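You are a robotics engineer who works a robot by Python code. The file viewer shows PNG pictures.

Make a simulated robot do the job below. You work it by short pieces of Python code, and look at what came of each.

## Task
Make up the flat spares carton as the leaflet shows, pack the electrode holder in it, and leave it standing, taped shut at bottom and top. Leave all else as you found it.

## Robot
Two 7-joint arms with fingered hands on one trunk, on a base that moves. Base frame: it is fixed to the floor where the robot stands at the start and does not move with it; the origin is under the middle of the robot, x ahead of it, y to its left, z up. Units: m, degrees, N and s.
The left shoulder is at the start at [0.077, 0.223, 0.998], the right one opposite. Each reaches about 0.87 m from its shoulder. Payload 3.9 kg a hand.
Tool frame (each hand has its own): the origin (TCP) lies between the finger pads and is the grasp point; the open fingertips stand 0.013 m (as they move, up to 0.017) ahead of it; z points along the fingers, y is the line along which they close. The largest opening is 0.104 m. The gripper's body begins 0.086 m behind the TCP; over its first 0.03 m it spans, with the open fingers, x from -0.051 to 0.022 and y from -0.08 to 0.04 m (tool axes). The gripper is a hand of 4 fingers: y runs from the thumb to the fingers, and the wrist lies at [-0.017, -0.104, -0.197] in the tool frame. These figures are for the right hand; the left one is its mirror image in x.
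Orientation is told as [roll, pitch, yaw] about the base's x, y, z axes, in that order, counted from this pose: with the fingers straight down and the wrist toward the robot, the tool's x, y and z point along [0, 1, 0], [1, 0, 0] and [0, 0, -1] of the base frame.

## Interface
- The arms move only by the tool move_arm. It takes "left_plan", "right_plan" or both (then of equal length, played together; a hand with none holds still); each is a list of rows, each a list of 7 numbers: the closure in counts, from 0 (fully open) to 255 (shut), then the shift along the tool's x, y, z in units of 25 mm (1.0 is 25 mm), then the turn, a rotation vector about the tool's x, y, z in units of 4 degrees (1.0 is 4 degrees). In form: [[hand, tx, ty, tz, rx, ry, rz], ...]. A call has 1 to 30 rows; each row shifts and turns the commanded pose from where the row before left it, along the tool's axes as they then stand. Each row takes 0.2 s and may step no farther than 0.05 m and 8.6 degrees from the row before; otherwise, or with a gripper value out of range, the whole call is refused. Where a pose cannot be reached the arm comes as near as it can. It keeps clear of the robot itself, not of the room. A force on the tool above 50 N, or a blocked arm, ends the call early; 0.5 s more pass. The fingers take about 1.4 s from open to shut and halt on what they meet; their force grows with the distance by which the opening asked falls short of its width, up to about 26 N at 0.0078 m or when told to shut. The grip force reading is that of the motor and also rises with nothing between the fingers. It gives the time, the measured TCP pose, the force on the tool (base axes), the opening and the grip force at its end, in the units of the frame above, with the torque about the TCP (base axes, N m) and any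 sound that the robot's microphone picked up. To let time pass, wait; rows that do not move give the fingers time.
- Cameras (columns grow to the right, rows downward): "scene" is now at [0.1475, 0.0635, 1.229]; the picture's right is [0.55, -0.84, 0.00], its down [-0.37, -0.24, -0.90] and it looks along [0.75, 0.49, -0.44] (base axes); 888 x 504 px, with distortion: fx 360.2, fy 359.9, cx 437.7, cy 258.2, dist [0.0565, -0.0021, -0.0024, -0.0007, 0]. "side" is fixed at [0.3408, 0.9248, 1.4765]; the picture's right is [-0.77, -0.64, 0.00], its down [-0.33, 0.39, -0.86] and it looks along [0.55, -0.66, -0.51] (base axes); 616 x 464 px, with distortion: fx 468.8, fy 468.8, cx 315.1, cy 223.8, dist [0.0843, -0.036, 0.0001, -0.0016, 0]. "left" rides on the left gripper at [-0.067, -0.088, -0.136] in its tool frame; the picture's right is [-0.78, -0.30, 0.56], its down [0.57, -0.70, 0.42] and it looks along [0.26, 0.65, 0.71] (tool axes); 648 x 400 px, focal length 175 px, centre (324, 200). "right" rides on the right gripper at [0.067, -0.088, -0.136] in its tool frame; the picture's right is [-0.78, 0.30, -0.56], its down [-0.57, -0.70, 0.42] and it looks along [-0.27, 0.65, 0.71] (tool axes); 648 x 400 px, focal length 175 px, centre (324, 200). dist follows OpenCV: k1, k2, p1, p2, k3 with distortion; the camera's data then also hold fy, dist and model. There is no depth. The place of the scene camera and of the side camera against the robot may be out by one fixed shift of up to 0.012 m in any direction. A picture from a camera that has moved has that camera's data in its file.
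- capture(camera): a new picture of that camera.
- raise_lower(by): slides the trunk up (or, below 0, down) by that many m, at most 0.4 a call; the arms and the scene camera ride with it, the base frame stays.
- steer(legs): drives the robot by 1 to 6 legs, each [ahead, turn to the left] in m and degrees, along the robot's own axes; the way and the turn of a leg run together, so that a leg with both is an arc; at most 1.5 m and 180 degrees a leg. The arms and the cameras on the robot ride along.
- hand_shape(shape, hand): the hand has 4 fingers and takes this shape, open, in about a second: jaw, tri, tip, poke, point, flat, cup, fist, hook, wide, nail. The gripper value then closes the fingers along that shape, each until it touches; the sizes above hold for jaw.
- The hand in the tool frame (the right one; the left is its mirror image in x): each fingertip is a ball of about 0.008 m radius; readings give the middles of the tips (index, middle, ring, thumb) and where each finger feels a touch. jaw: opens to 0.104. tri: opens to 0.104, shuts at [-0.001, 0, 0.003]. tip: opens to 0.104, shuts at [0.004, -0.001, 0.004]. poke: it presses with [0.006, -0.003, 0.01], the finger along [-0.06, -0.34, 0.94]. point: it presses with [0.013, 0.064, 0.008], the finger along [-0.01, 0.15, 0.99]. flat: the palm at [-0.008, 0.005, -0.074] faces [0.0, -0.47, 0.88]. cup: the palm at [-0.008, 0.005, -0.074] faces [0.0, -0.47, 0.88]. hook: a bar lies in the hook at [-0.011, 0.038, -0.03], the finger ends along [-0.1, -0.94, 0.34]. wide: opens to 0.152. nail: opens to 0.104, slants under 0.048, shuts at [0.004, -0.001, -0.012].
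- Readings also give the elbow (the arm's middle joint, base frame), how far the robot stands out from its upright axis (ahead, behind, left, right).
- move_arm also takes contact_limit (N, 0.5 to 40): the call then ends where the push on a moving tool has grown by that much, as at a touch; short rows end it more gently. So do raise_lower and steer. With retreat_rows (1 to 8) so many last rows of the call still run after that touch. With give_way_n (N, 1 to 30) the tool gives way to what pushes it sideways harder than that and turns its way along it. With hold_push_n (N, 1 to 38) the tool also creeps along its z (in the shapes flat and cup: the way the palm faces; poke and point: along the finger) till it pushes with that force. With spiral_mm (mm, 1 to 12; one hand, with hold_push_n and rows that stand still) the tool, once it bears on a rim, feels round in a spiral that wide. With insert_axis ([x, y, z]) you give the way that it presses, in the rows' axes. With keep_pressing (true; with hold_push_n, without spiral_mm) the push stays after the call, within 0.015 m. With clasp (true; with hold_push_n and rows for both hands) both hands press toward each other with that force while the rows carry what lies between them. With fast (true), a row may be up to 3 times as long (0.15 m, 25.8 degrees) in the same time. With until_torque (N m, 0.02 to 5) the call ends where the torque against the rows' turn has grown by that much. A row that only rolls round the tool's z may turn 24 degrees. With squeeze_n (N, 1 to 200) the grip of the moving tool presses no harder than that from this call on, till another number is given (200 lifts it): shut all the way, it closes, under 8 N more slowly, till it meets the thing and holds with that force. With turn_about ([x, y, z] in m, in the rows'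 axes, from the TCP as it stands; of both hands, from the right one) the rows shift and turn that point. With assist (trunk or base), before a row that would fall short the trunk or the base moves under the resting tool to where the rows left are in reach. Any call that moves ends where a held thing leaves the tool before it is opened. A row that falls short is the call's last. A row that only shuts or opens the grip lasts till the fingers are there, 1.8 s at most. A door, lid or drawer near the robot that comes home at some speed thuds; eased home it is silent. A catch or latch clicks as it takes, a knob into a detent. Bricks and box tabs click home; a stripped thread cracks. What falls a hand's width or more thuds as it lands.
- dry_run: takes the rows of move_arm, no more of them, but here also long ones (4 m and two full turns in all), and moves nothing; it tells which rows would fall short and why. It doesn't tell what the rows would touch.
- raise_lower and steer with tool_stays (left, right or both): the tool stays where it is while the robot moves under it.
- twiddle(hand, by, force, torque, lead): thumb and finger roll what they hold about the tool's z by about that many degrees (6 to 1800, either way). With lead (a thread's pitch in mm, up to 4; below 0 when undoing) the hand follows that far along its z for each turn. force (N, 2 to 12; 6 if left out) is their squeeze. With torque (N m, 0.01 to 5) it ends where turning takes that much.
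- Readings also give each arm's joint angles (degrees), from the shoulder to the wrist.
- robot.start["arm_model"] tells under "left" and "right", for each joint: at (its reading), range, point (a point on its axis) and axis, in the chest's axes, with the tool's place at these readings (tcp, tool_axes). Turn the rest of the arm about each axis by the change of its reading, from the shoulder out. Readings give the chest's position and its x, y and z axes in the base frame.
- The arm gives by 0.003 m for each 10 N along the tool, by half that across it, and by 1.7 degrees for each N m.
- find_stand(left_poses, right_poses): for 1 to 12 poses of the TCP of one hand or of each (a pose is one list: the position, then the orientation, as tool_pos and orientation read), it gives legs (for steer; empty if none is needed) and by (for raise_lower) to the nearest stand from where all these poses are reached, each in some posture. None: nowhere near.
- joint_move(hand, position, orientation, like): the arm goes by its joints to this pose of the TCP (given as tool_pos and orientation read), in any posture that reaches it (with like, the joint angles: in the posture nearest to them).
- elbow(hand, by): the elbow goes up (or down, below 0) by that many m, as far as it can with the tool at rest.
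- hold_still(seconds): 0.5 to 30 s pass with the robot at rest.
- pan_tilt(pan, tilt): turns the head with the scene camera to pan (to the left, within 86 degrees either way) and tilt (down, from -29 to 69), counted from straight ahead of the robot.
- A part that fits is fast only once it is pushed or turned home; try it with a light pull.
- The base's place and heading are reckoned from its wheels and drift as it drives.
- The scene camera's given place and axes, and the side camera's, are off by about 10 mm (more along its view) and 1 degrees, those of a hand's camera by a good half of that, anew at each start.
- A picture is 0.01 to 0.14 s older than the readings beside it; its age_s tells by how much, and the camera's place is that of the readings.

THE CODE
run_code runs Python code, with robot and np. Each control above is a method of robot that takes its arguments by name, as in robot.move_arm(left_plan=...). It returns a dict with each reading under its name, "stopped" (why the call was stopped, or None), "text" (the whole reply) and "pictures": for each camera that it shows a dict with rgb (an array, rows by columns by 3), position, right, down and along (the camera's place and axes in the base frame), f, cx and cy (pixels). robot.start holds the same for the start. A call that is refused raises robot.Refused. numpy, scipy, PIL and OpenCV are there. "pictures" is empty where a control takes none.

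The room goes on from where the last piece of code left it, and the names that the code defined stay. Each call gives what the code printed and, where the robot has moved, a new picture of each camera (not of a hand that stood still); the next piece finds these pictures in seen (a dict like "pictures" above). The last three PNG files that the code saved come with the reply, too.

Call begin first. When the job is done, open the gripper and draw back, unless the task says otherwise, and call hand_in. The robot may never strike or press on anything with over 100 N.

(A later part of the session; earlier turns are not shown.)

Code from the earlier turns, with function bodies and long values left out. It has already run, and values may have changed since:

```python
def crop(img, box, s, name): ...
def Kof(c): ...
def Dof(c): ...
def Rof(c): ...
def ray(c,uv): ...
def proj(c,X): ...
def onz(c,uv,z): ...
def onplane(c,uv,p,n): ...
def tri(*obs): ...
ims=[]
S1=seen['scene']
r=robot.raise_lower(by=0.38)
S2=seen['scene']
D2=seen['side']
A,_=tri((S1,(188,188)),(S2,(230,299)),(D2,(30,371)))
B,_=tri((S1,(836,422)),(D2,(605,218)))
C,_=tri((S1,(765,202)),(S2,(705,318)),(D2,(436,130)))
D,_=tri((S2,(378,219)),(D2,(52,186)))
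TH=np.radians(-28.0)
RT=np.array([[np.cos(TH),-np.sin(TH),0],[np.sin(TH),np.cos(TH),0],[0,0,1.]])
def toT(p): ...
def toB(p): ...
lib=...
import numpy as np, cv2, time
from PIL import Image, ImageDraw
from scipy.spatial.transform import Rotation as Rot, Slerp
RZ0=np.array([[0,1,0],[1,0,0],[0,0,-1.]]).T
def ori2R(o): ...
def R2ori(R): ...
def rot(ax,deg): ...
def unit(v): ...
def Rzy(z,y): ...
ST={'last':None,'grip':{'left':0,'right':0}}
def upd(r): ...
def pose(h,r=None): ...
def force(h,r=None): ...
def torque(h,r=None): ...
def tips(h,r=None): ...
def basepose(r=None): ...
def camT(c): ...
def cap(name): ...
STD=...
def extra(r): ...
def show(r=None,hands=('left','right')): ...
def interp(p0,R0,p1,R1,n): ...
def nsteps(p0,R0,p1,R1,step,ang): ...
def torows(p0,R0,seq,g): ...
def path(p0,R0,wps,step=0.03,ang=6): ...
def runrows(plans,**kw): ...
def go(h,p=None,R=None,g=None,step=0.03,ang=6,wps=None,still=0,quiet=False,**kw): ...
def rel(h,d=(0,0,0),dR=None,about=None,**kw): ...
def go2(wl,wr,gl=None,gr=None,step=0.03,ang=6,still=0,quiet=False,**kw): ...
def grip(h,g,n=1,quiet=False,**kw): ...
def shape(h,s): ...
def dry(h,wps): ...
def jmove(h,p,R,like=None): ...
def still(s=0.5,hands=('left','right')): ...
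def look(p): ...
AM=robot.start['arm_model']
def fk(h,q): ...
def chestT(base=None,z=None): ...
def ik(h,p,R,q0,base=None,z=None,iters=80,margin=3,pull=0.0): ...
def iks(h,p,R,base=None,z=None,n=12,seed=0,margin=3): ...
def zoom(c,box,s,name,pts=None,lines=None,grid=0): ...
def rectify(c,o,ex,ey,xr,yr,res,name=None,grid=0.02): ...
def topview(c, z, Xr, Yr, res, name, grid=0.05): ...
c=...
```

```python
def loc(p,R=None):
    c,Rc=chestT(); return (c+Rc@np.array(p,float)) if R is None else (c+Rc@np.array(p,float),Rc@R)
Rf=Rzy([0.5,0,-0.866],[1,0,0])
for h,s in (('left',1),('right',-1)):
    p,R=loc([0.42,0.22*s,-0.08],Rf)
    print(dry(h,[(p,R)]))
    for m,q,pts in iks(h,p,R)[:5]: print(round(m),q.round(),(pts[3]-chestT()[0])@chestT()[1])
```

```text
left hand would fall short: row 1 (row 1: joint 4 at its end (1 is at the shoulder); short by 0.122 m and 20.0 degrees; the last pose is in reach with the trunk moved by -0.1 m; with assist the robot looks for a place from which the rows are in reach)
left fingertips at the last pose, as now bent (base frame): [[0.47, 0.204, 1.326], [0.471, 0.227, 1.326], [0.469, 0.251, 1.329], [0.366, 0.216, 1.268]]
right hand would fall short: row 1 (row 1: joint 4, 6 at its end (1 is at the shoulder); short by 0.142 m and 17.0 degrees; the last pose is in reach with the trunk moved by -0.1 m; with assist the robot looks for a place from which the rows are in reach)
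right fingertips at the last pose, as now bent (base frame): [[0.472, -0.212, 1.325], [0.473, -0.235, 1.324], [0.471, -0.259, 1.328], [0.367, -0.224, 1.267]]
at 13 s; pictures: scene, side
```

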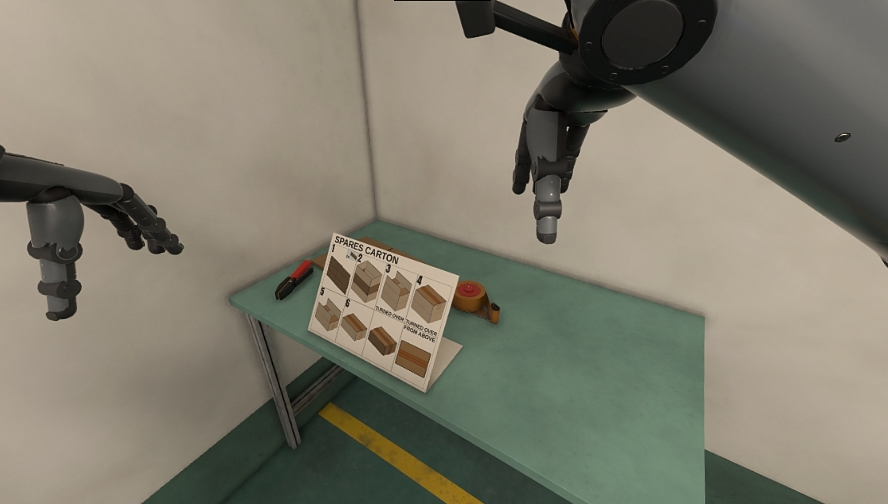

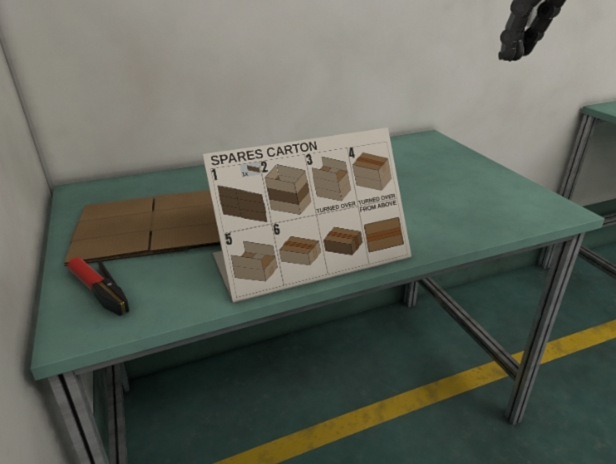

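```python
Rf=Rzy([0.25,0,-0.97],[1,0,0])
for h,s in (('left',1),('right',-1)):
    p,R=loc([0.48,0.2*s,-0.16],Rf)
    print(dry(h,[(p,R)]))
    for m,q,pts in iks(h,p,R)[:5]: print(round(m),q.round(),(pts[3]-chestT()[0])@chestT()[1])
```

```text
left hand would fall short: row 1 (row 1: joint 1, 4 at its end (1 is at the shoulder); short by 0.108 m and 7.0 degrees; another posture of the arm reaches the last pose; with assist the robot looks for a place from which the rows are in reach)
left fingertips at the last pose, as now bent (base frame): [[0.535, 0.184, 1.231], [0.536, 0.207, 1.23], [0.535, 0.231, 1.234], [0.419, 0.196, 1.203]]
7 [  18.   82.   -7.  137. -129.   71. -123.] [ 0.1439  0.504  -0.0269]
7 [ -16.  140.   21.  133. -118.   36.  -87.] [0.136  0.4043 0.2162]
5 [  78.  102.  -71.  139. -126.   57. -106.] [0.146  0.4914 0.0973]
3 [  8. -20.  -9. 141. -23. -97.  -8.] [ 0.1349  0.1178 -0.2634]
3 [  8. -20.  -9. 141. -23. -97.  -8.] [ 0.1349  0.1182 -0.2636]
every row is in reach
right fingertips at the last pose, as now bent (base frame): [[0.537, -0.192, 1.23], [0.538, -0.215, 1.229], [0.537, -0.239, 1.233], [0.421, -0.204, 1.202]]
7 [  19.   82.   -7.  137. -129.   72. -123.] [ 0.1444 -0.5041 -0.0271]
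7 [ -16.  140.   21.  133. -118.   36.  -87.] [ 0.1364 -0.4044  0.2162]
5 [  78.  102.  -72.  139. -126.   57. -106.] [ 0.1465 -0.4916  0.0972]
3 [  8. -20.  -9. 141. -23. -97.  -8.] [ 0.1351 -0.1183 -0.2636]
3 [  8. -20.  -9. 141. -23. -97.  -8.] [ 0.1351 -0.118  -0.2635]
at 13 s; pictures: scene, side
```

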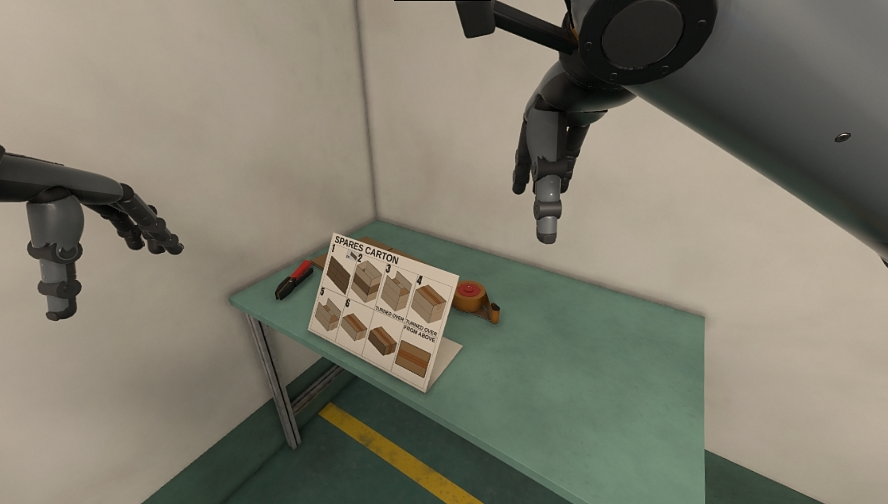

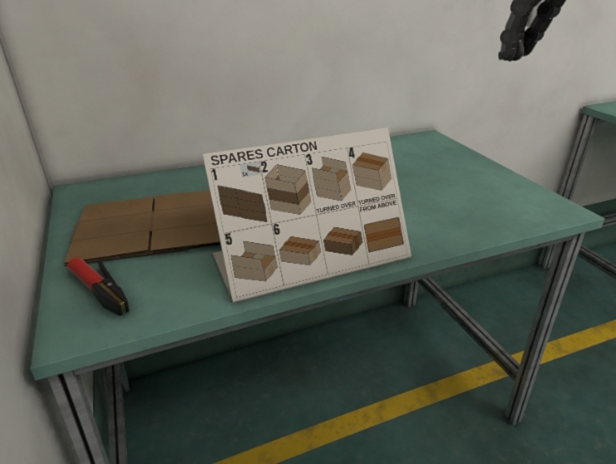

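```python
def drive_to(x,y,hd,back=False,**kw):
    b=basepose(); d=np.array([x,y])-b[:2]; a=np.degrees(np.arctan2(d[1],d[0])); L=np.linalg.norm(d)
    if back: a+=180; L=-L
    w=lambda t:float((t+180)%360-180)
    legs=[[0,w(a-b[2])],[float(L),0],[0,w(hd-a)]] if abs(L)>0.005 else [[0,w(hd-b[2])]]
    legs=[l for l in legs if abs(l[0])>0.002 or abs(l[1])>0.3]
    r=upd(robot.steer(legs=legs,**kw)); print(legs,basepose(),r['stopped'],extra(r)); return r
r=drive_to(0.25,0.45,10)
look([0.95,0.8,0.87]); show()
```

```text
[[0, 33.14101833384524], [0.5174719525301982, 0], [0, -51.24101833384523]] [ 0.2431  0.4678 10.8   ] None []
L p[0.6199 0.9192 1.3772] z[ 0.  0. -1.] y[0.98 0.19 0.  ] F[-0.1  0.3 -1.6] T[-0.04  0.05  0.01] gap 0.1037 gf 0.1 q[  20   65   27  130   73 -112   32]
R p[0.7481 0.5064 1.4539] z[ 0.  0. -1.] y[0.98 0.19 0.  ] F[0.4 0.2 0.9] T[-0.03 -0.01 -0.02] gap 0.1036 gf 0.1 q[  85   49  -36  118   73 -115   75]
at 21 s; pictures: scene, right, left, side
```

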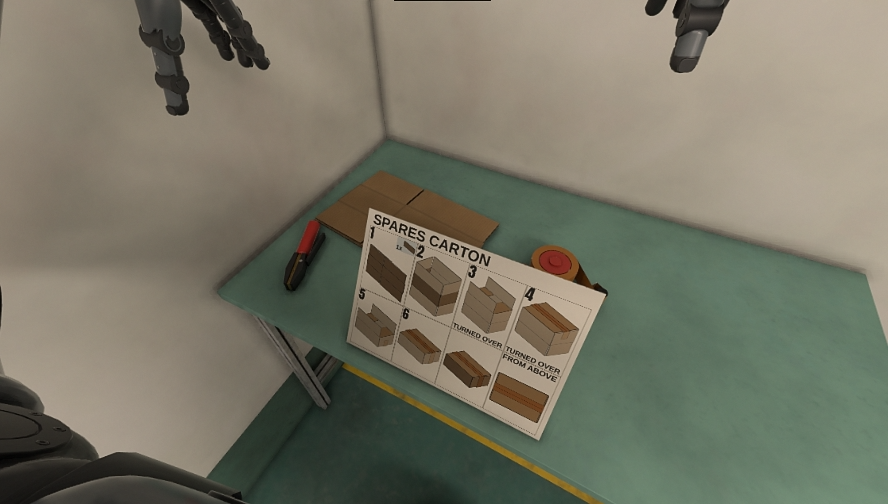

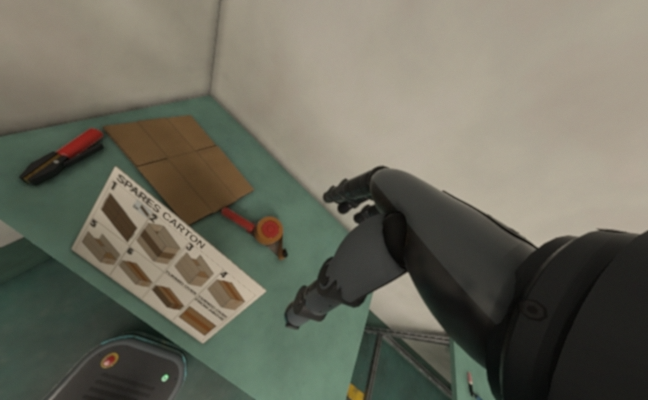

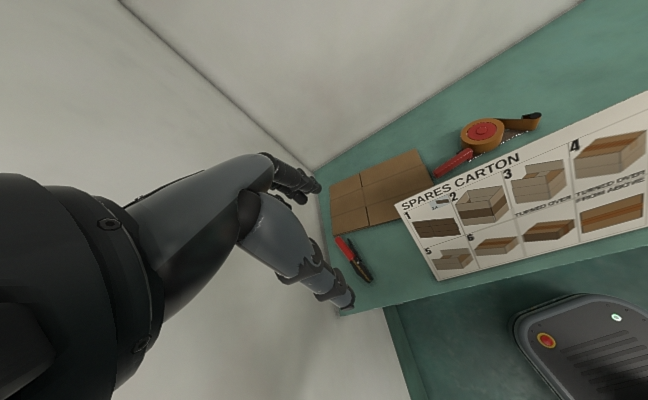

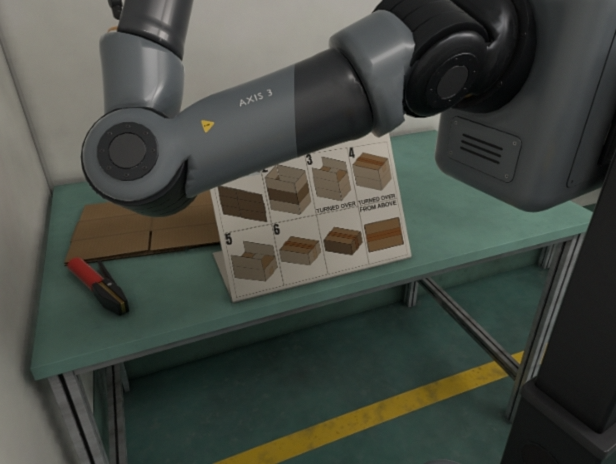

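```python
V1={k:camT(v) for k,v in seen.items()}
r=upd(robot.raise_lower(by=-0.18))
look([0.68,0.62,1.0])
c=cap('scene'); 
TL=toT([1.0641,0.3956,1.126]);TR=toT([0.8701,0.0221,1.1208]);BL=toT([0.9325,0.4679,0.8662]);BR=toT([0.7422,0.0951,0.86])
print(TL,TR,BL,BR)
ex=unit(BR-BL); ey=unit(TL-BL)
rectify(c,BL,ex,ey,(-0.03,0.46),(-0.03,0.33),0.00033,'a.png',grid=0);
```

```text
[0.7538 0.8489 1.126 ] [0.7579 0.428  1.1208] [0.6037 0.8509 0.8662] [0.6107 0.4324 0.86  ]
at 25 s; pictures: scene, right, left, side, a.png
```

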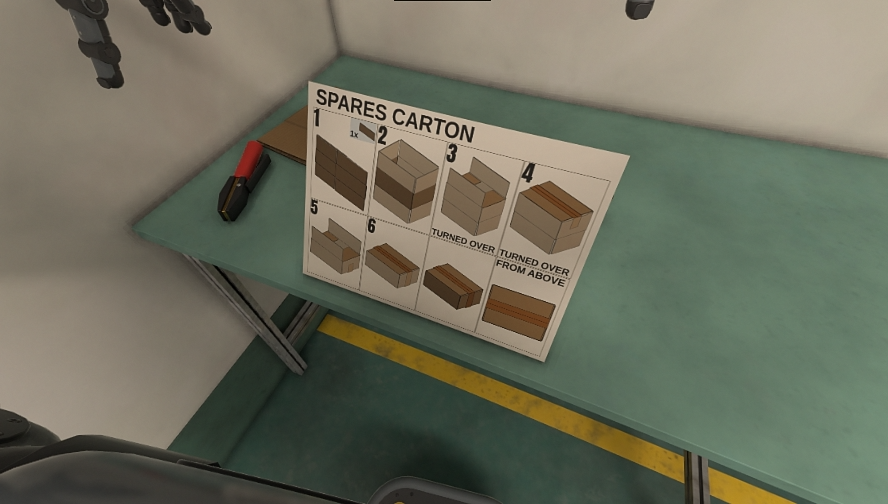

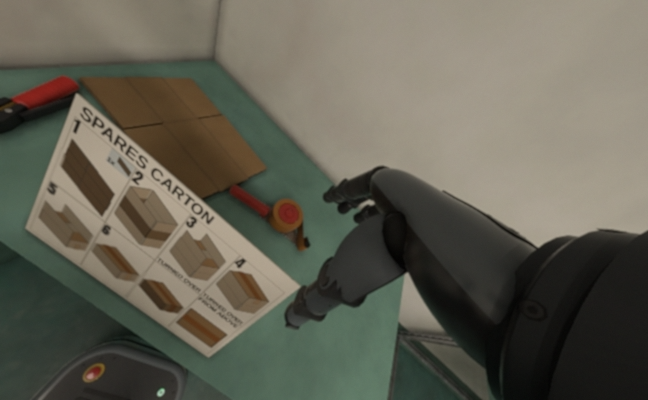

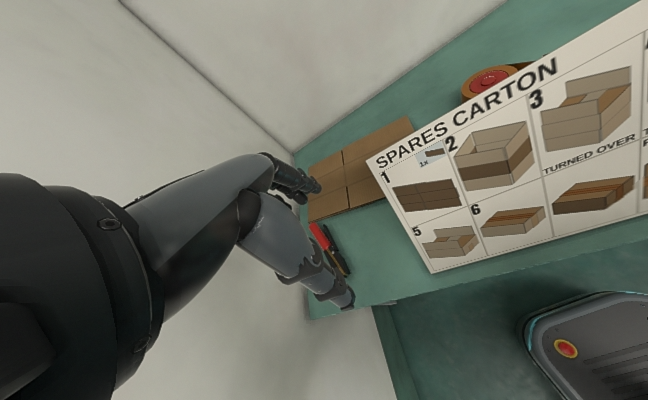

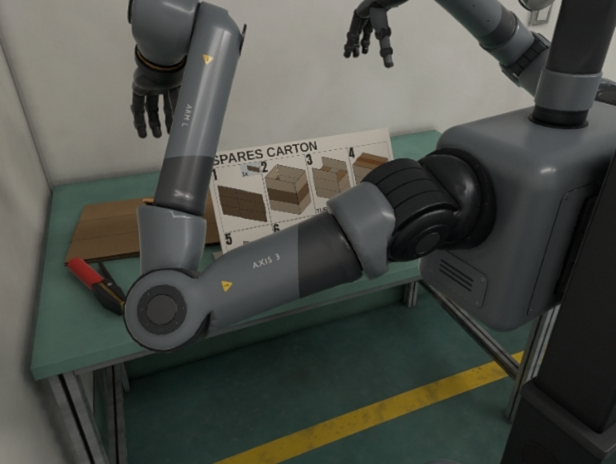

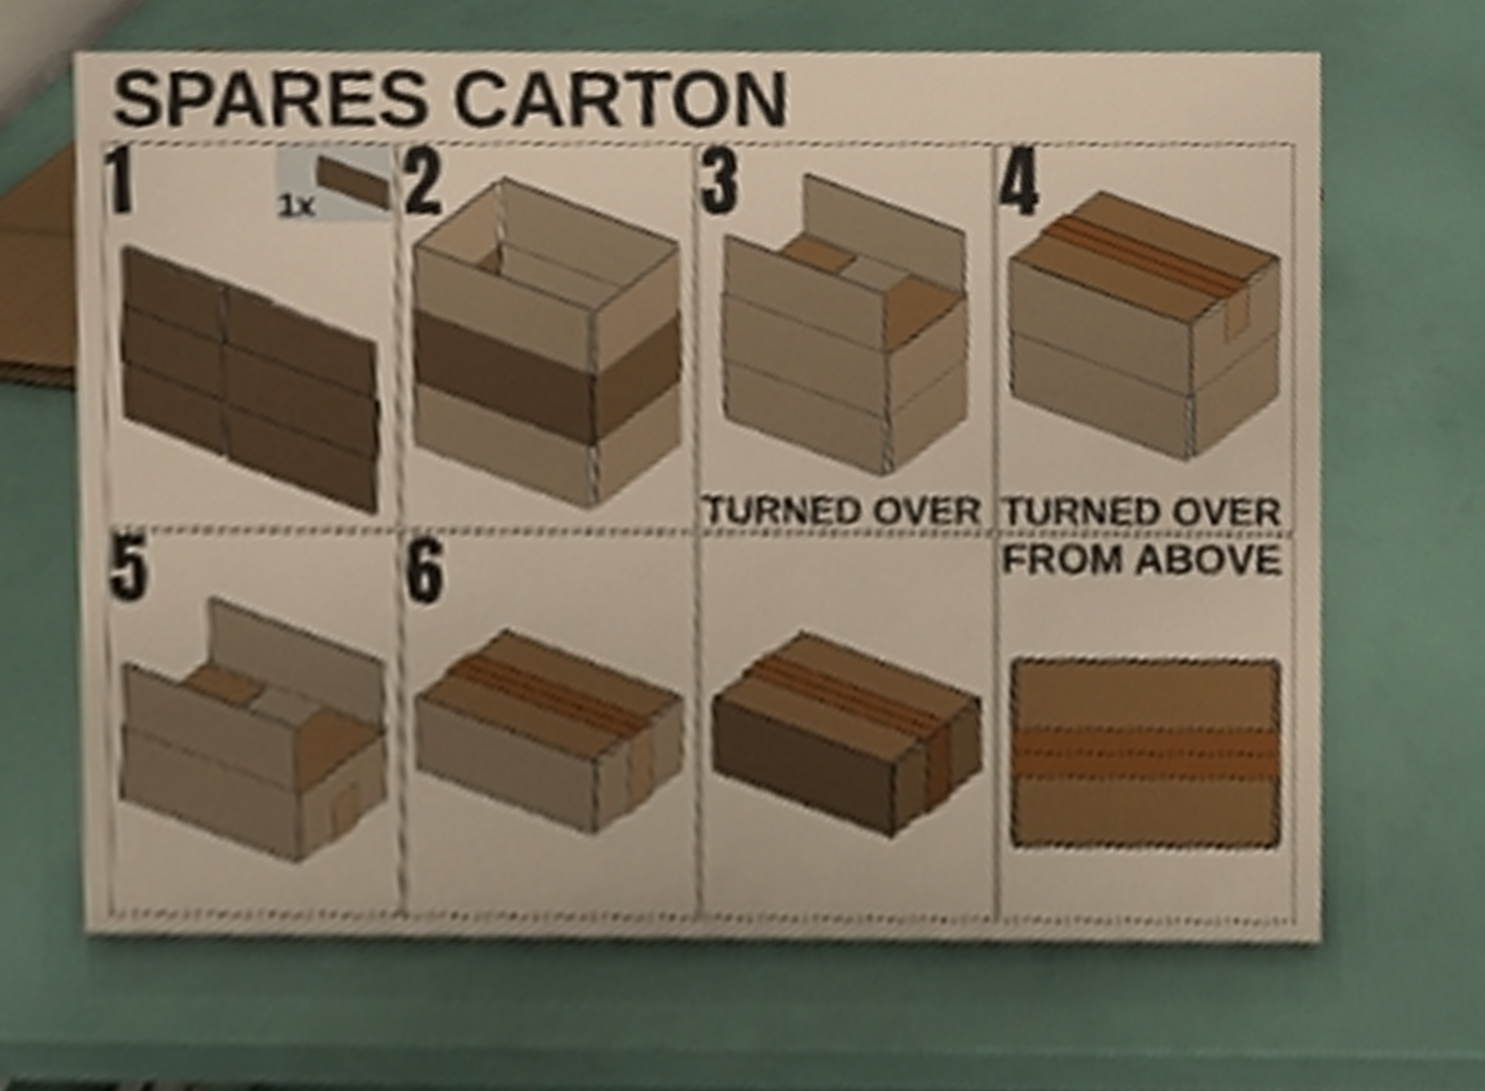

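```python
r=upd(robot.raise_lower(by=0.16))
Rd=Rzy([0,0,-1],[1,0,0])
print(dry('right',[([0.8,0.15,1.25],Rd)]))
go('right',[0.8,0.15,1.25],Rd)
Rl=Rzy([0,0,-1],[0.9,-0.3,0])
print(dry('left',[([0.95,0.8,1.33],Rl),([1.0,0.7,1.2],Rl)]))
```

```text
every row is in reach
right fingertips at the last pose, as now bent (base frame): [[0.833, -0.261, 1.248], [0.823, -0.282, 1.247], [0.812, -0.303, 1.251], [0.722, -0.216, 1.25]]
R p[0.7997 0.1486 1.2505] z[-0.  0. -1.] y[1. 0. 0.] F[0.2 0.7 0.2] T[-0.01  0.03  0.  ] gap 0.1036 gf 0.0 q[ -9  77  25 129  66 -82  40]
  t 31.0 stopped: None ["right joints allow a turn about the tool's z of: [130.0, -210.0]"]
every row is in reach
left fingertips at the last pose, as now bent (base frame): [[1.242, 0.097, 1.197], [1.259, 0.112, 1.196], [1.277, 0.129, 1.2], [1.169, 0.192, 1.199]]
at 31 s; pictures: scene, right, left, side
```

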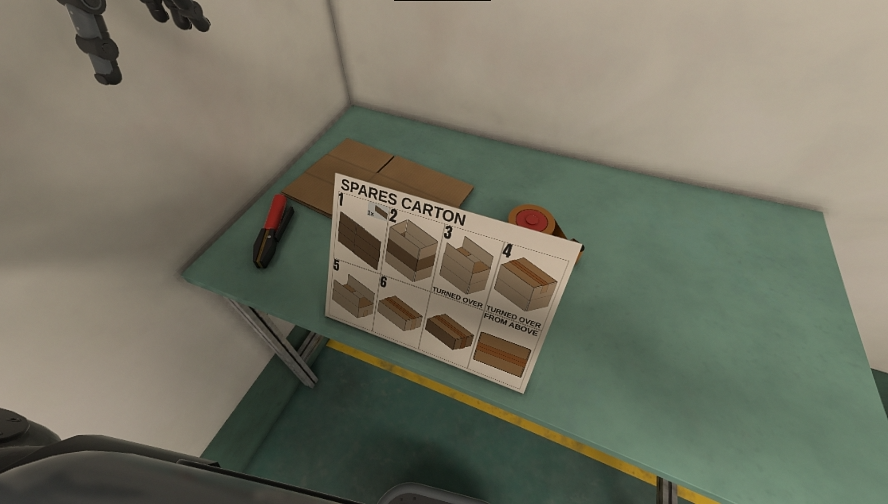

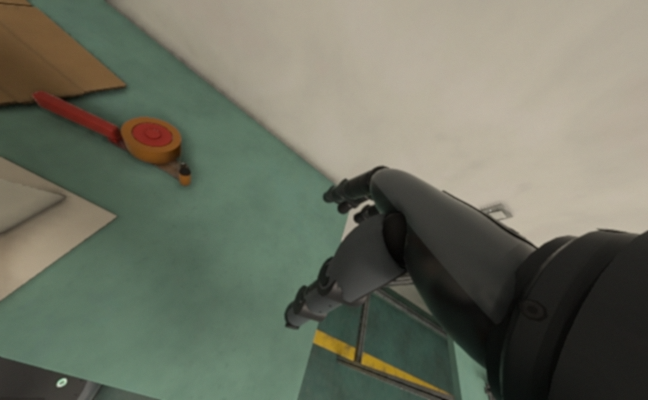

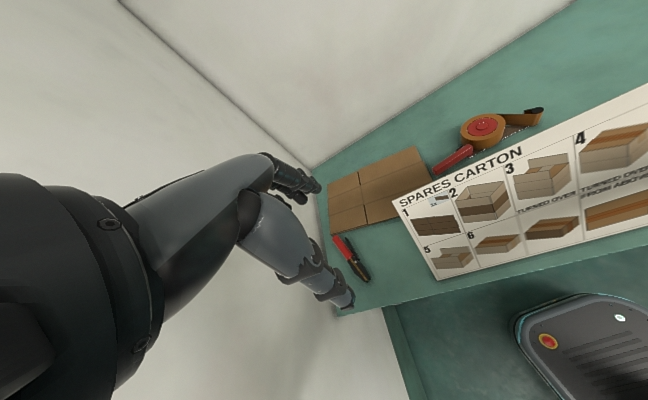

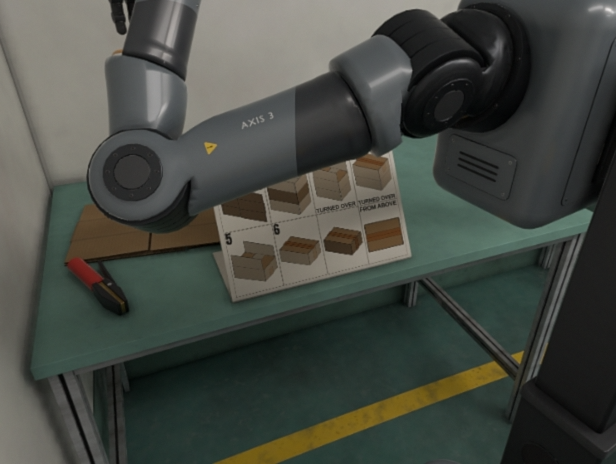

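```python
def links(h,r=None):
    r=r or ST['last']; p,R,pts,axs=fk(h,r[h+'_joint angles']); c,Rc=chestT(); return (c+pts@Rc.T)[[1,3,5,6]]
go('left',wps=[([0.95,0.8,1.33],Rl),([1.0,0.7,1.18],Rl)])
print(links('left'))
c=cap('left'); CA=c
topview(c,0.865,(0.75,1.25),(0.3,1.2),0.0006,'a.png');
```

```text
L p[1.     0.7003 1.1803] z[-0.  0. -1.] y[ 0.95 -0.32 -0.  ] F[-0.2 -0.  -0.4] T[ 0.01 -0.02 -0.01] gap 0.1037 gf 0.0 q[ 72  25 -40  52  58 -66   2]
  t 35.4 stopped: None ["left joints allow a turn about the tool's z of: [20.0, -70.0]"]
[[0.29   0.6994 1.3712]
 [0.5606 0.7886 1.3139]
 [0.9051 0.752  1.3768]
 [0.9363 0.7415 1.3328]]
at 35 s; pictures: scene, left, side, a.png
```

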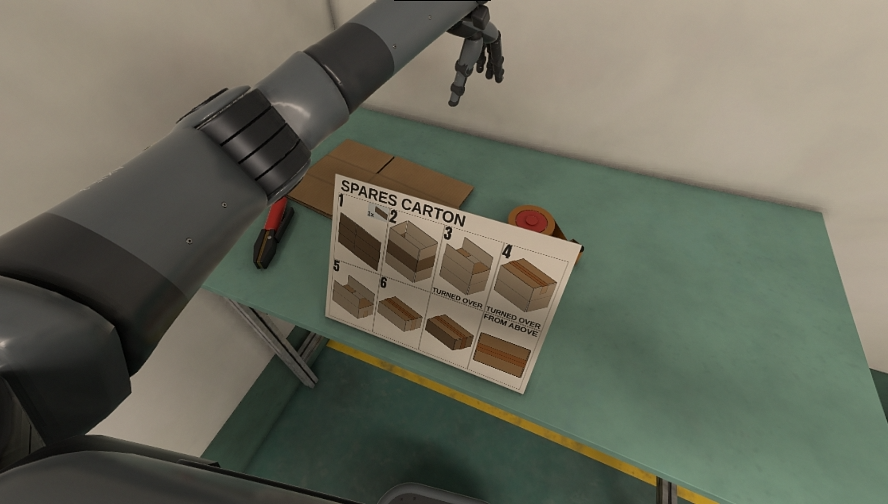

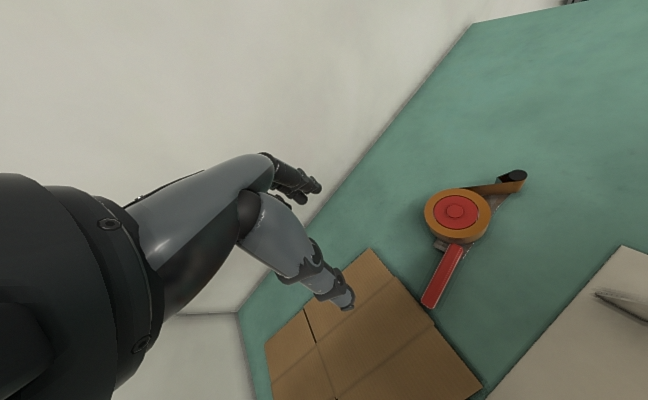

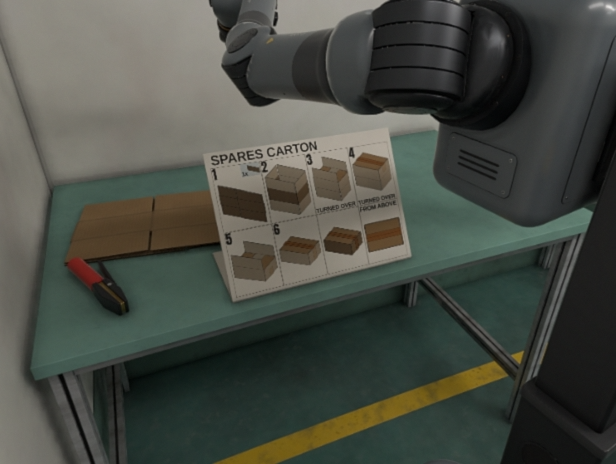

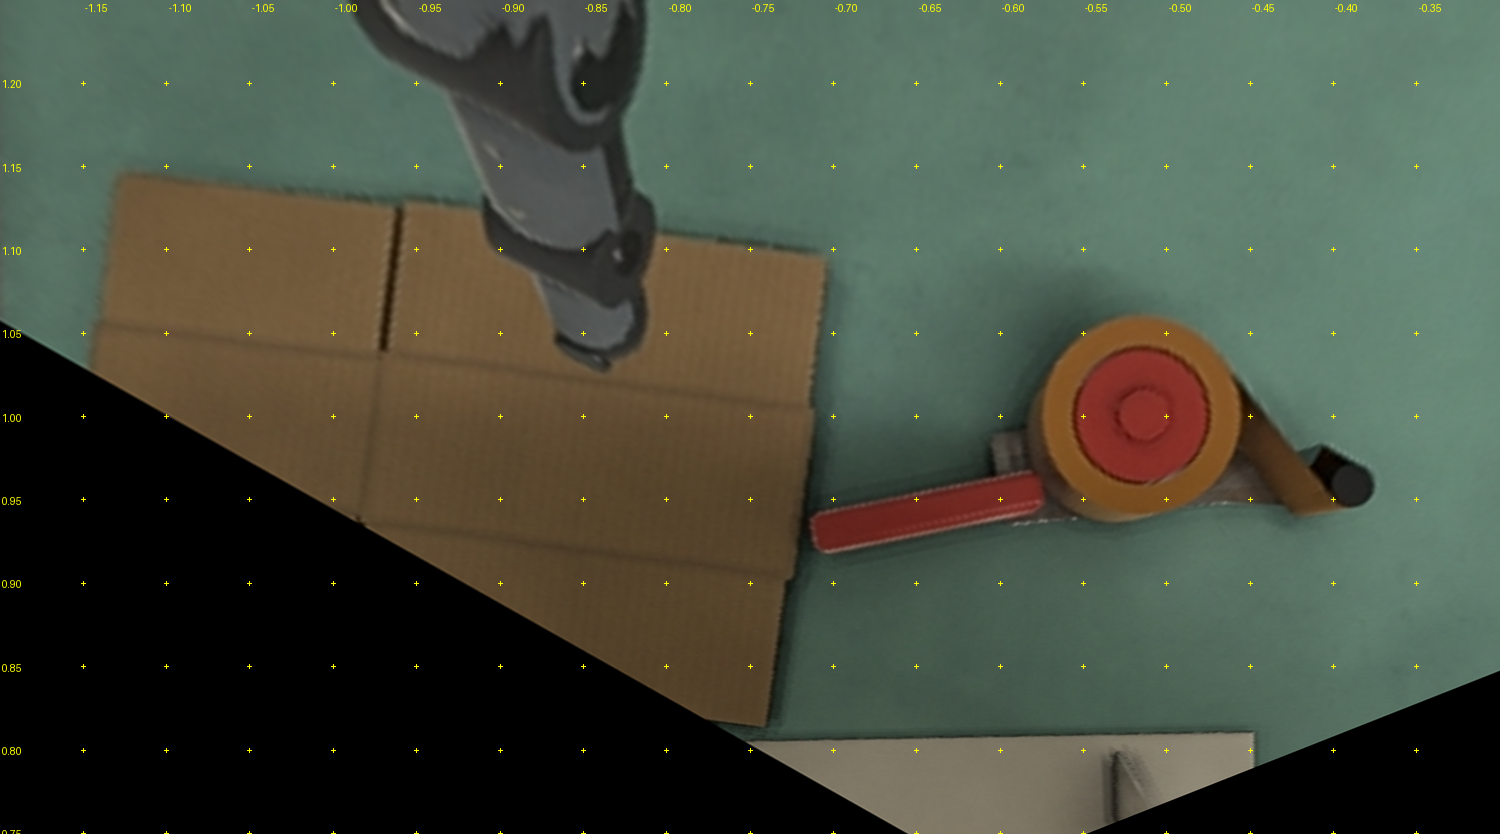

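```python
def segdist(a,b,c,d,n=25):
    P=np.linspace(a,b,n)[:,None]; Q=np.linspace(c,d,n*2)[None]; return np.linalg.norm(P-Q,axis=2).min()
LTL=np.array([0.755,0.87,1.125]);LTR=np.array([0.755,0.43,1.125])
def clear(h):
    L=links(h); p,R=pose(h); cam=p+R@np.array([0.067*(1 if h=='right' else -1),-0.088,-0.136])
    print('clear leaflet: upper %.3f fore %.3f cam %.3f'%(segdist(L[0],L[1],LTL,LTR),segdist(L[1],L[2],LTL,LTR),segdist(cam,cam,LTL,LTR)),'elbow',L[1],'wrist',L[2])
go('left',[1.03,0.62,1.09],Rl); clear('left')
go('left',[1.04,0.57,1.02],Rl); clear('left')
c=cap('left'); CB=c
topview(c,0.865,(0.85,1.13),(0.3,0.76),0.0003,'a.png',grid=0.02);
```

```text
L p[1.0259 0.6271 1.0999] z[ 0. -0. -1.] y[ 0.95 -0.31  0.  ] F[-0.3  0.5  0. ] T[ 0.01  0.02 -0.01] gap 0.1037 gf 0.0 q[ 86   7 -74  17  91 -46  -4]
  t 37.4 stopped: None ['left hand out of reach, approached as far as the arm can: row 5 (row 5: the arm is stretched; short by 0.013 m and 0.0 degrees)', "left joints allow a turn about the tool's z of: [0.0, -40.0]"]
clear leaflet: upper 0.276 fore 0.190 cam 0.200 elbow [0.579  0.6792 1.3379] wrist [0.9292 0.6783 1.2943]
L p[1.0263 0.6265 1.0965] z[ 0.  0. -1.] y[ 0.95 -0.31  0.  ] F[-0.5  0.2  0.2] T[-0.01 -0.   -0.02] gap 0.1037 gf 0.0 q[ 86   8 -77  19  93 -46  -2]
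  t 37.9 stopped: None ['left hand out of reach, approached as far as the arm can: row 1 (row 1: the arm is stretched; short by 0.022 m and 0.0 degrees)', "left joints allow a turn about the tool's z of: [0.0, -40.0]"]
clear leaflet: upper 0.276 fore 0.189 cam 0.198 elbow [0.5793 0.684  1.3382] wrist [0.9292 0.6773 1.293 ]
at 38 s; pictures: scene, left, side, a.png
```

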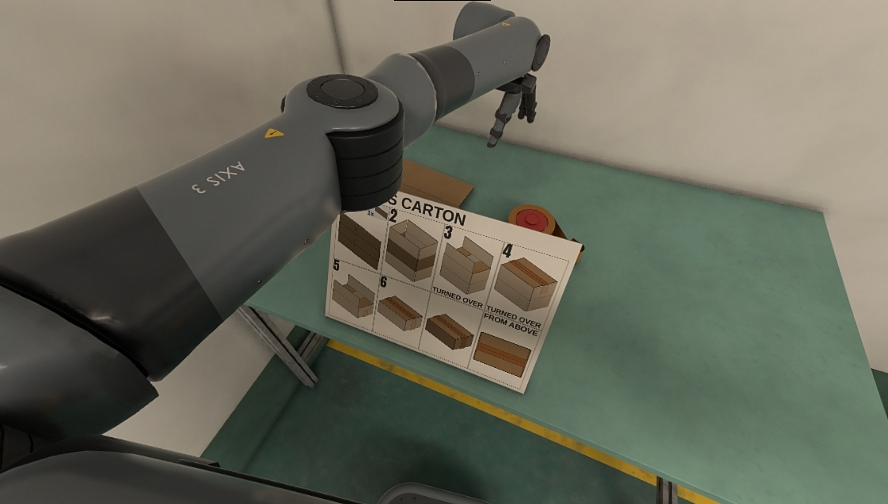

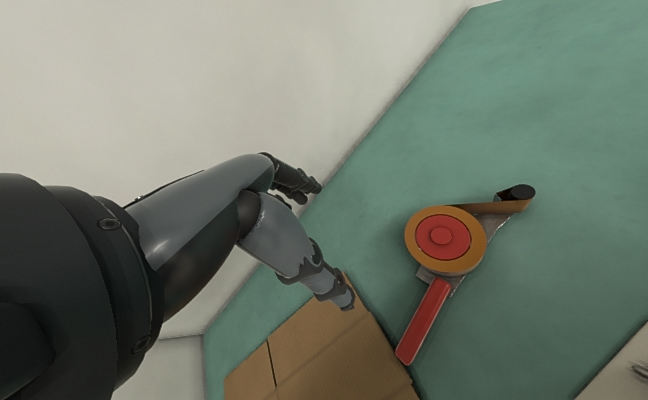

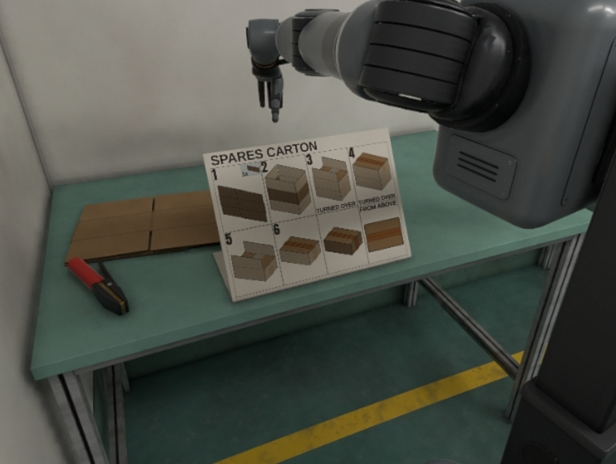

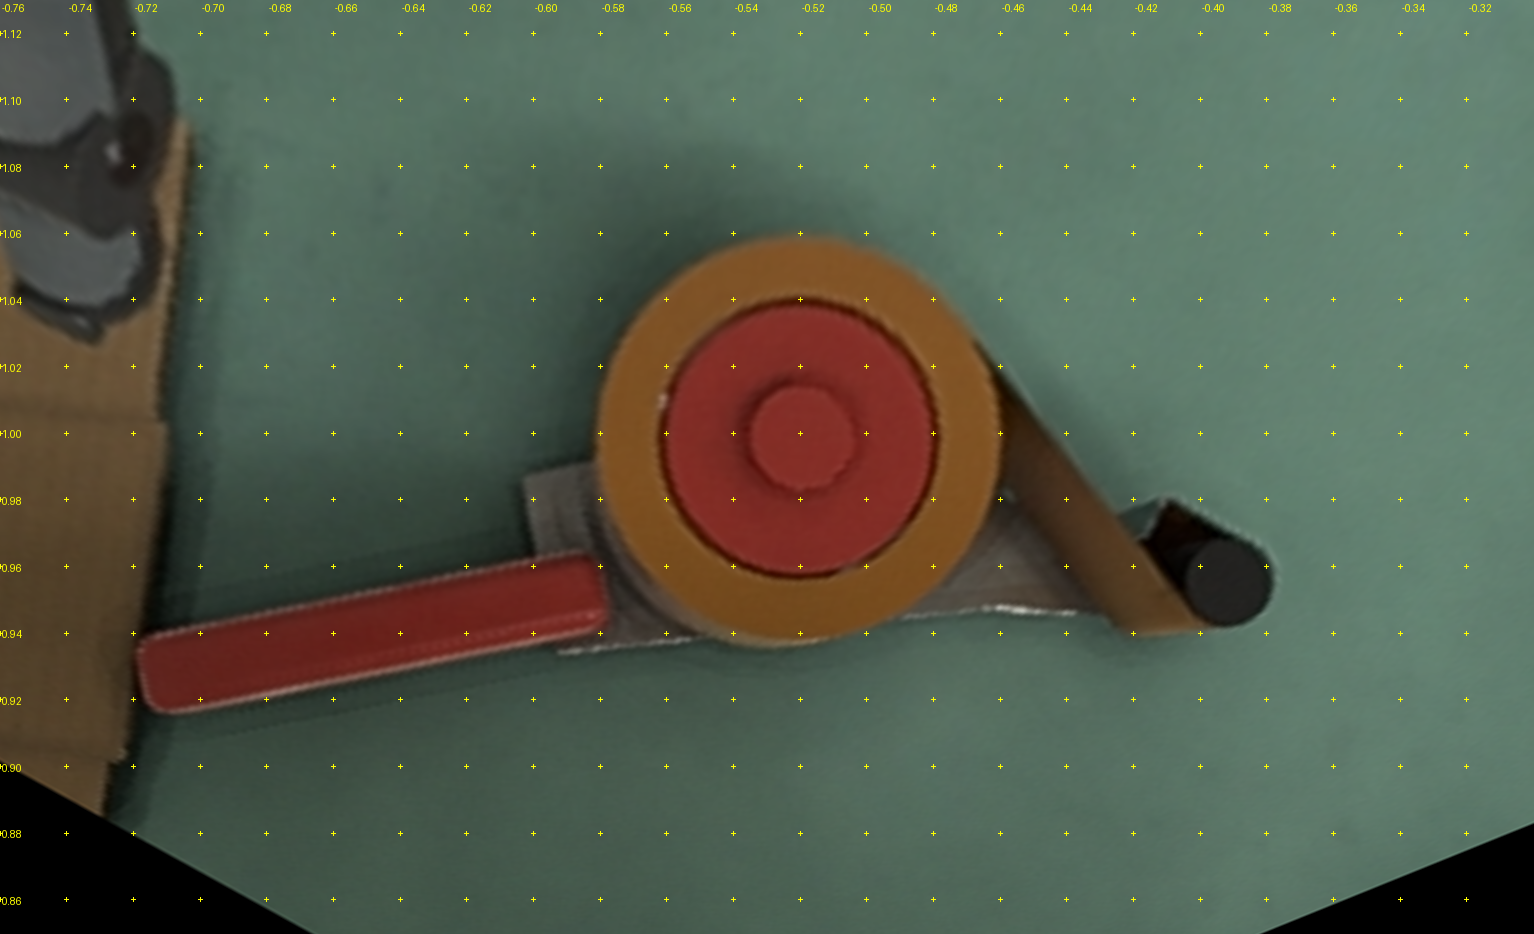

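```python
go('left',[1.0,0.63,1.13],Rl)
r=upd(robot.steer(legs=[[0.14,0]],tool_stays='left')); show(r); print(basepose(), r['stands out']); clear('left')
go('left',[1.04,0.57,1.05],Rl); clear('left')
go('left',[1.06,0.52,1.0],Rl); clear('left')
c=cap('left'); CC=c
topview(c,0.865,(0.85,1.13),(0.3,0.76),0.0003,'a.png',grid=0.02);
```

```text
L p[0.9986 0.6269 1.1308] z[ 0.  0. -1.] y[ 0.95 -0.32  0.  ] F[-1.  -1.5  0.2] T[ 0.   -0.02 -0.01] gap 0.1037 gf 0.1 q[ 83  28 -79  55  80 -47  19]
  t 38.8 stopped: None ["left joints allow a turn about the tool's z of: [20.0, -60.0]"]
L p[0.9994 0.6292 1.1306] z[ 0. -0. -1.] y[ 0.95 -0.32  0.  ] F[0.9 0.2 0. ] T[-0.01  0.02  0.02] gap 0.1037 gf 0.2 q[ 80  52 -83 104  60 -50  51]
R p[0.9363 0.1771 1.25  ] z[ 0.  0. -1.] y[ 1. -0.  0.] F[ 0.1 -0.5 -0.3] T[ 0.02 -0.01 -0.02] gap 0.1037 gf 0.1 q[-10  78  26 129  67 -82  41]
[ 0.3821  0.4959 10.6   ] [0.714, 0.237, 0.436, 0.581]
clear leaflet: upper 0.273 fore 0.225 cam 0.199 elbow [0.6494 0.9179 1.3725] wrist [0.9053 0.6803 1.3269]
L p[1.0407 0.5699 1.0499] z[ 0.  0. -1.] y[ 0.95 -0.32  0.  ] F[-0.1  0.8 -0.2] T[ 0.02  0.01 -0.01] gap 0.1037 gf 0.0 q[ 76  34 -86  84  53 -46  53]
  t 43.7 stopped: None ["left joints allow a turn about the tool's z of: [70.0, -90.0]"]
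clear leaflet: upper 0.206 fore 0.170 cam 0.191 elbow [0.6888 0.8501 1.3202] wrist [0.9463 0.622  1.2465]
L p[1.0587 0.5218 0.9972] z[-0.  0. -1.] y[ 0.95 -0.31 -0.  ] F[0.  1.3 0. ] T[0.   0.01 0.01] gap 0.1037 gf 0.0 q[ 74  20 -88  67  52 -42  53]
  t 45.0 stopped: None ["left joints allow a turn about the tool's z of: [20.0, -60.0]"]
clear leaflet: upper 0.172 fore 0.137 cam 0.200 elbow [0.7032 0.7849 1.2891] wrist [0.9667 0.5714 1.1956]
at 45 s; pictures: scene, right, left, side, a.png
```

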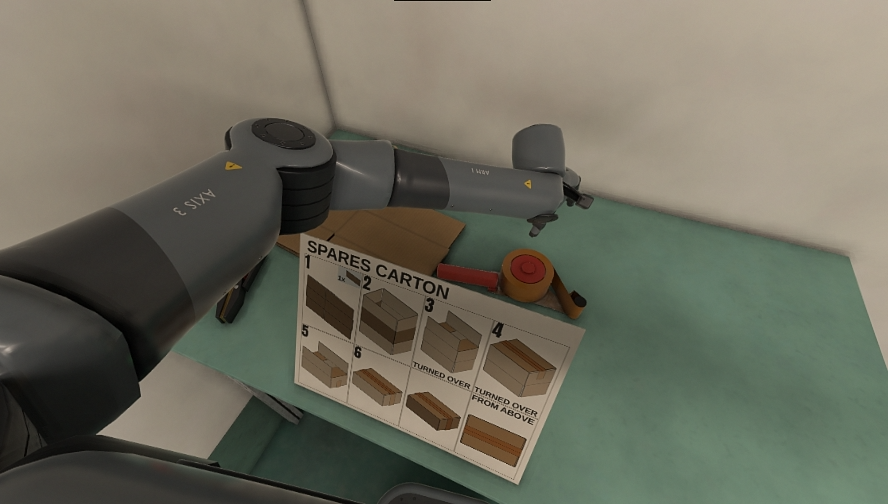

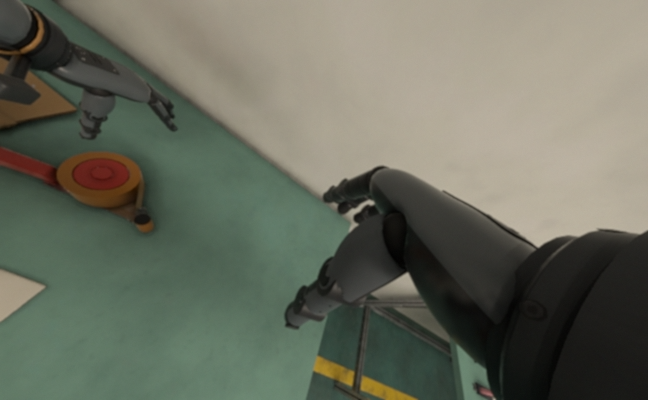

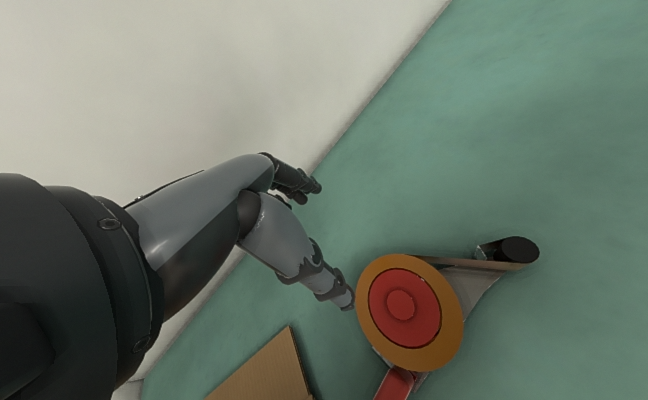

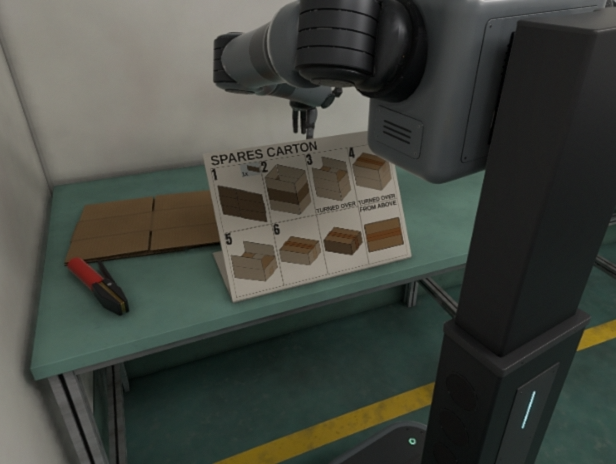

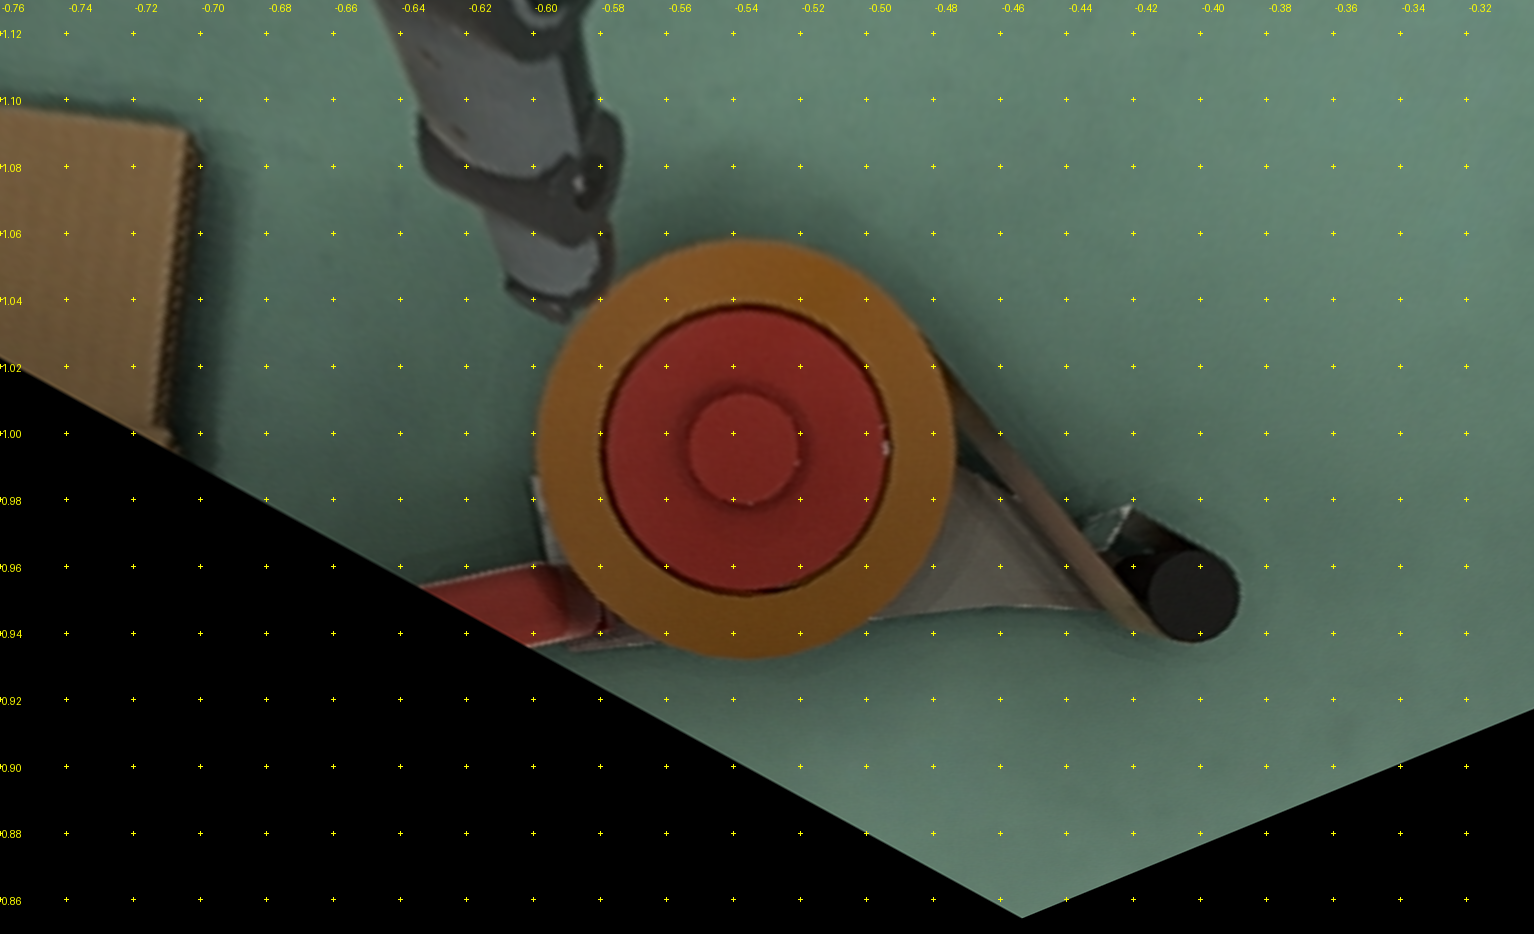

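```python
Rl2=Rzy([0,0,-1],[0.8,-0.6,0])
print(dry('left',[([1.09,0.40,1.0],Rl2),([1.1,0.38,0.93],Rl2)]))
print(links('right'))
```

```text
left hand would fall short: row 1, 2 (row 1: the arm is stretched; short by 0.023 m and 4.0 degrees; no clear posture reaches the last pose from here; it does with the base 0.1 m ahead and 0.0 to the left and the trunk moved by -0.15; with assist the robot looks for a place from which the rows are in reach)
left fingertips at the last pose, as now bent (base frame): [[1.164, -0.241, 0.929], [1.185, -0.232, 0.928], [1.207, -0.222, 0.932], [1.124, -0.128, 0.931]]
[[0.4883 0.2888 1.3552]
 [0.5459 0.0081 1.306 ]
 [0.8313 0.1603 1.4459]
 [0.8644 0.1604 1.402 ]]
at 45 s; pictures: scene, side
```

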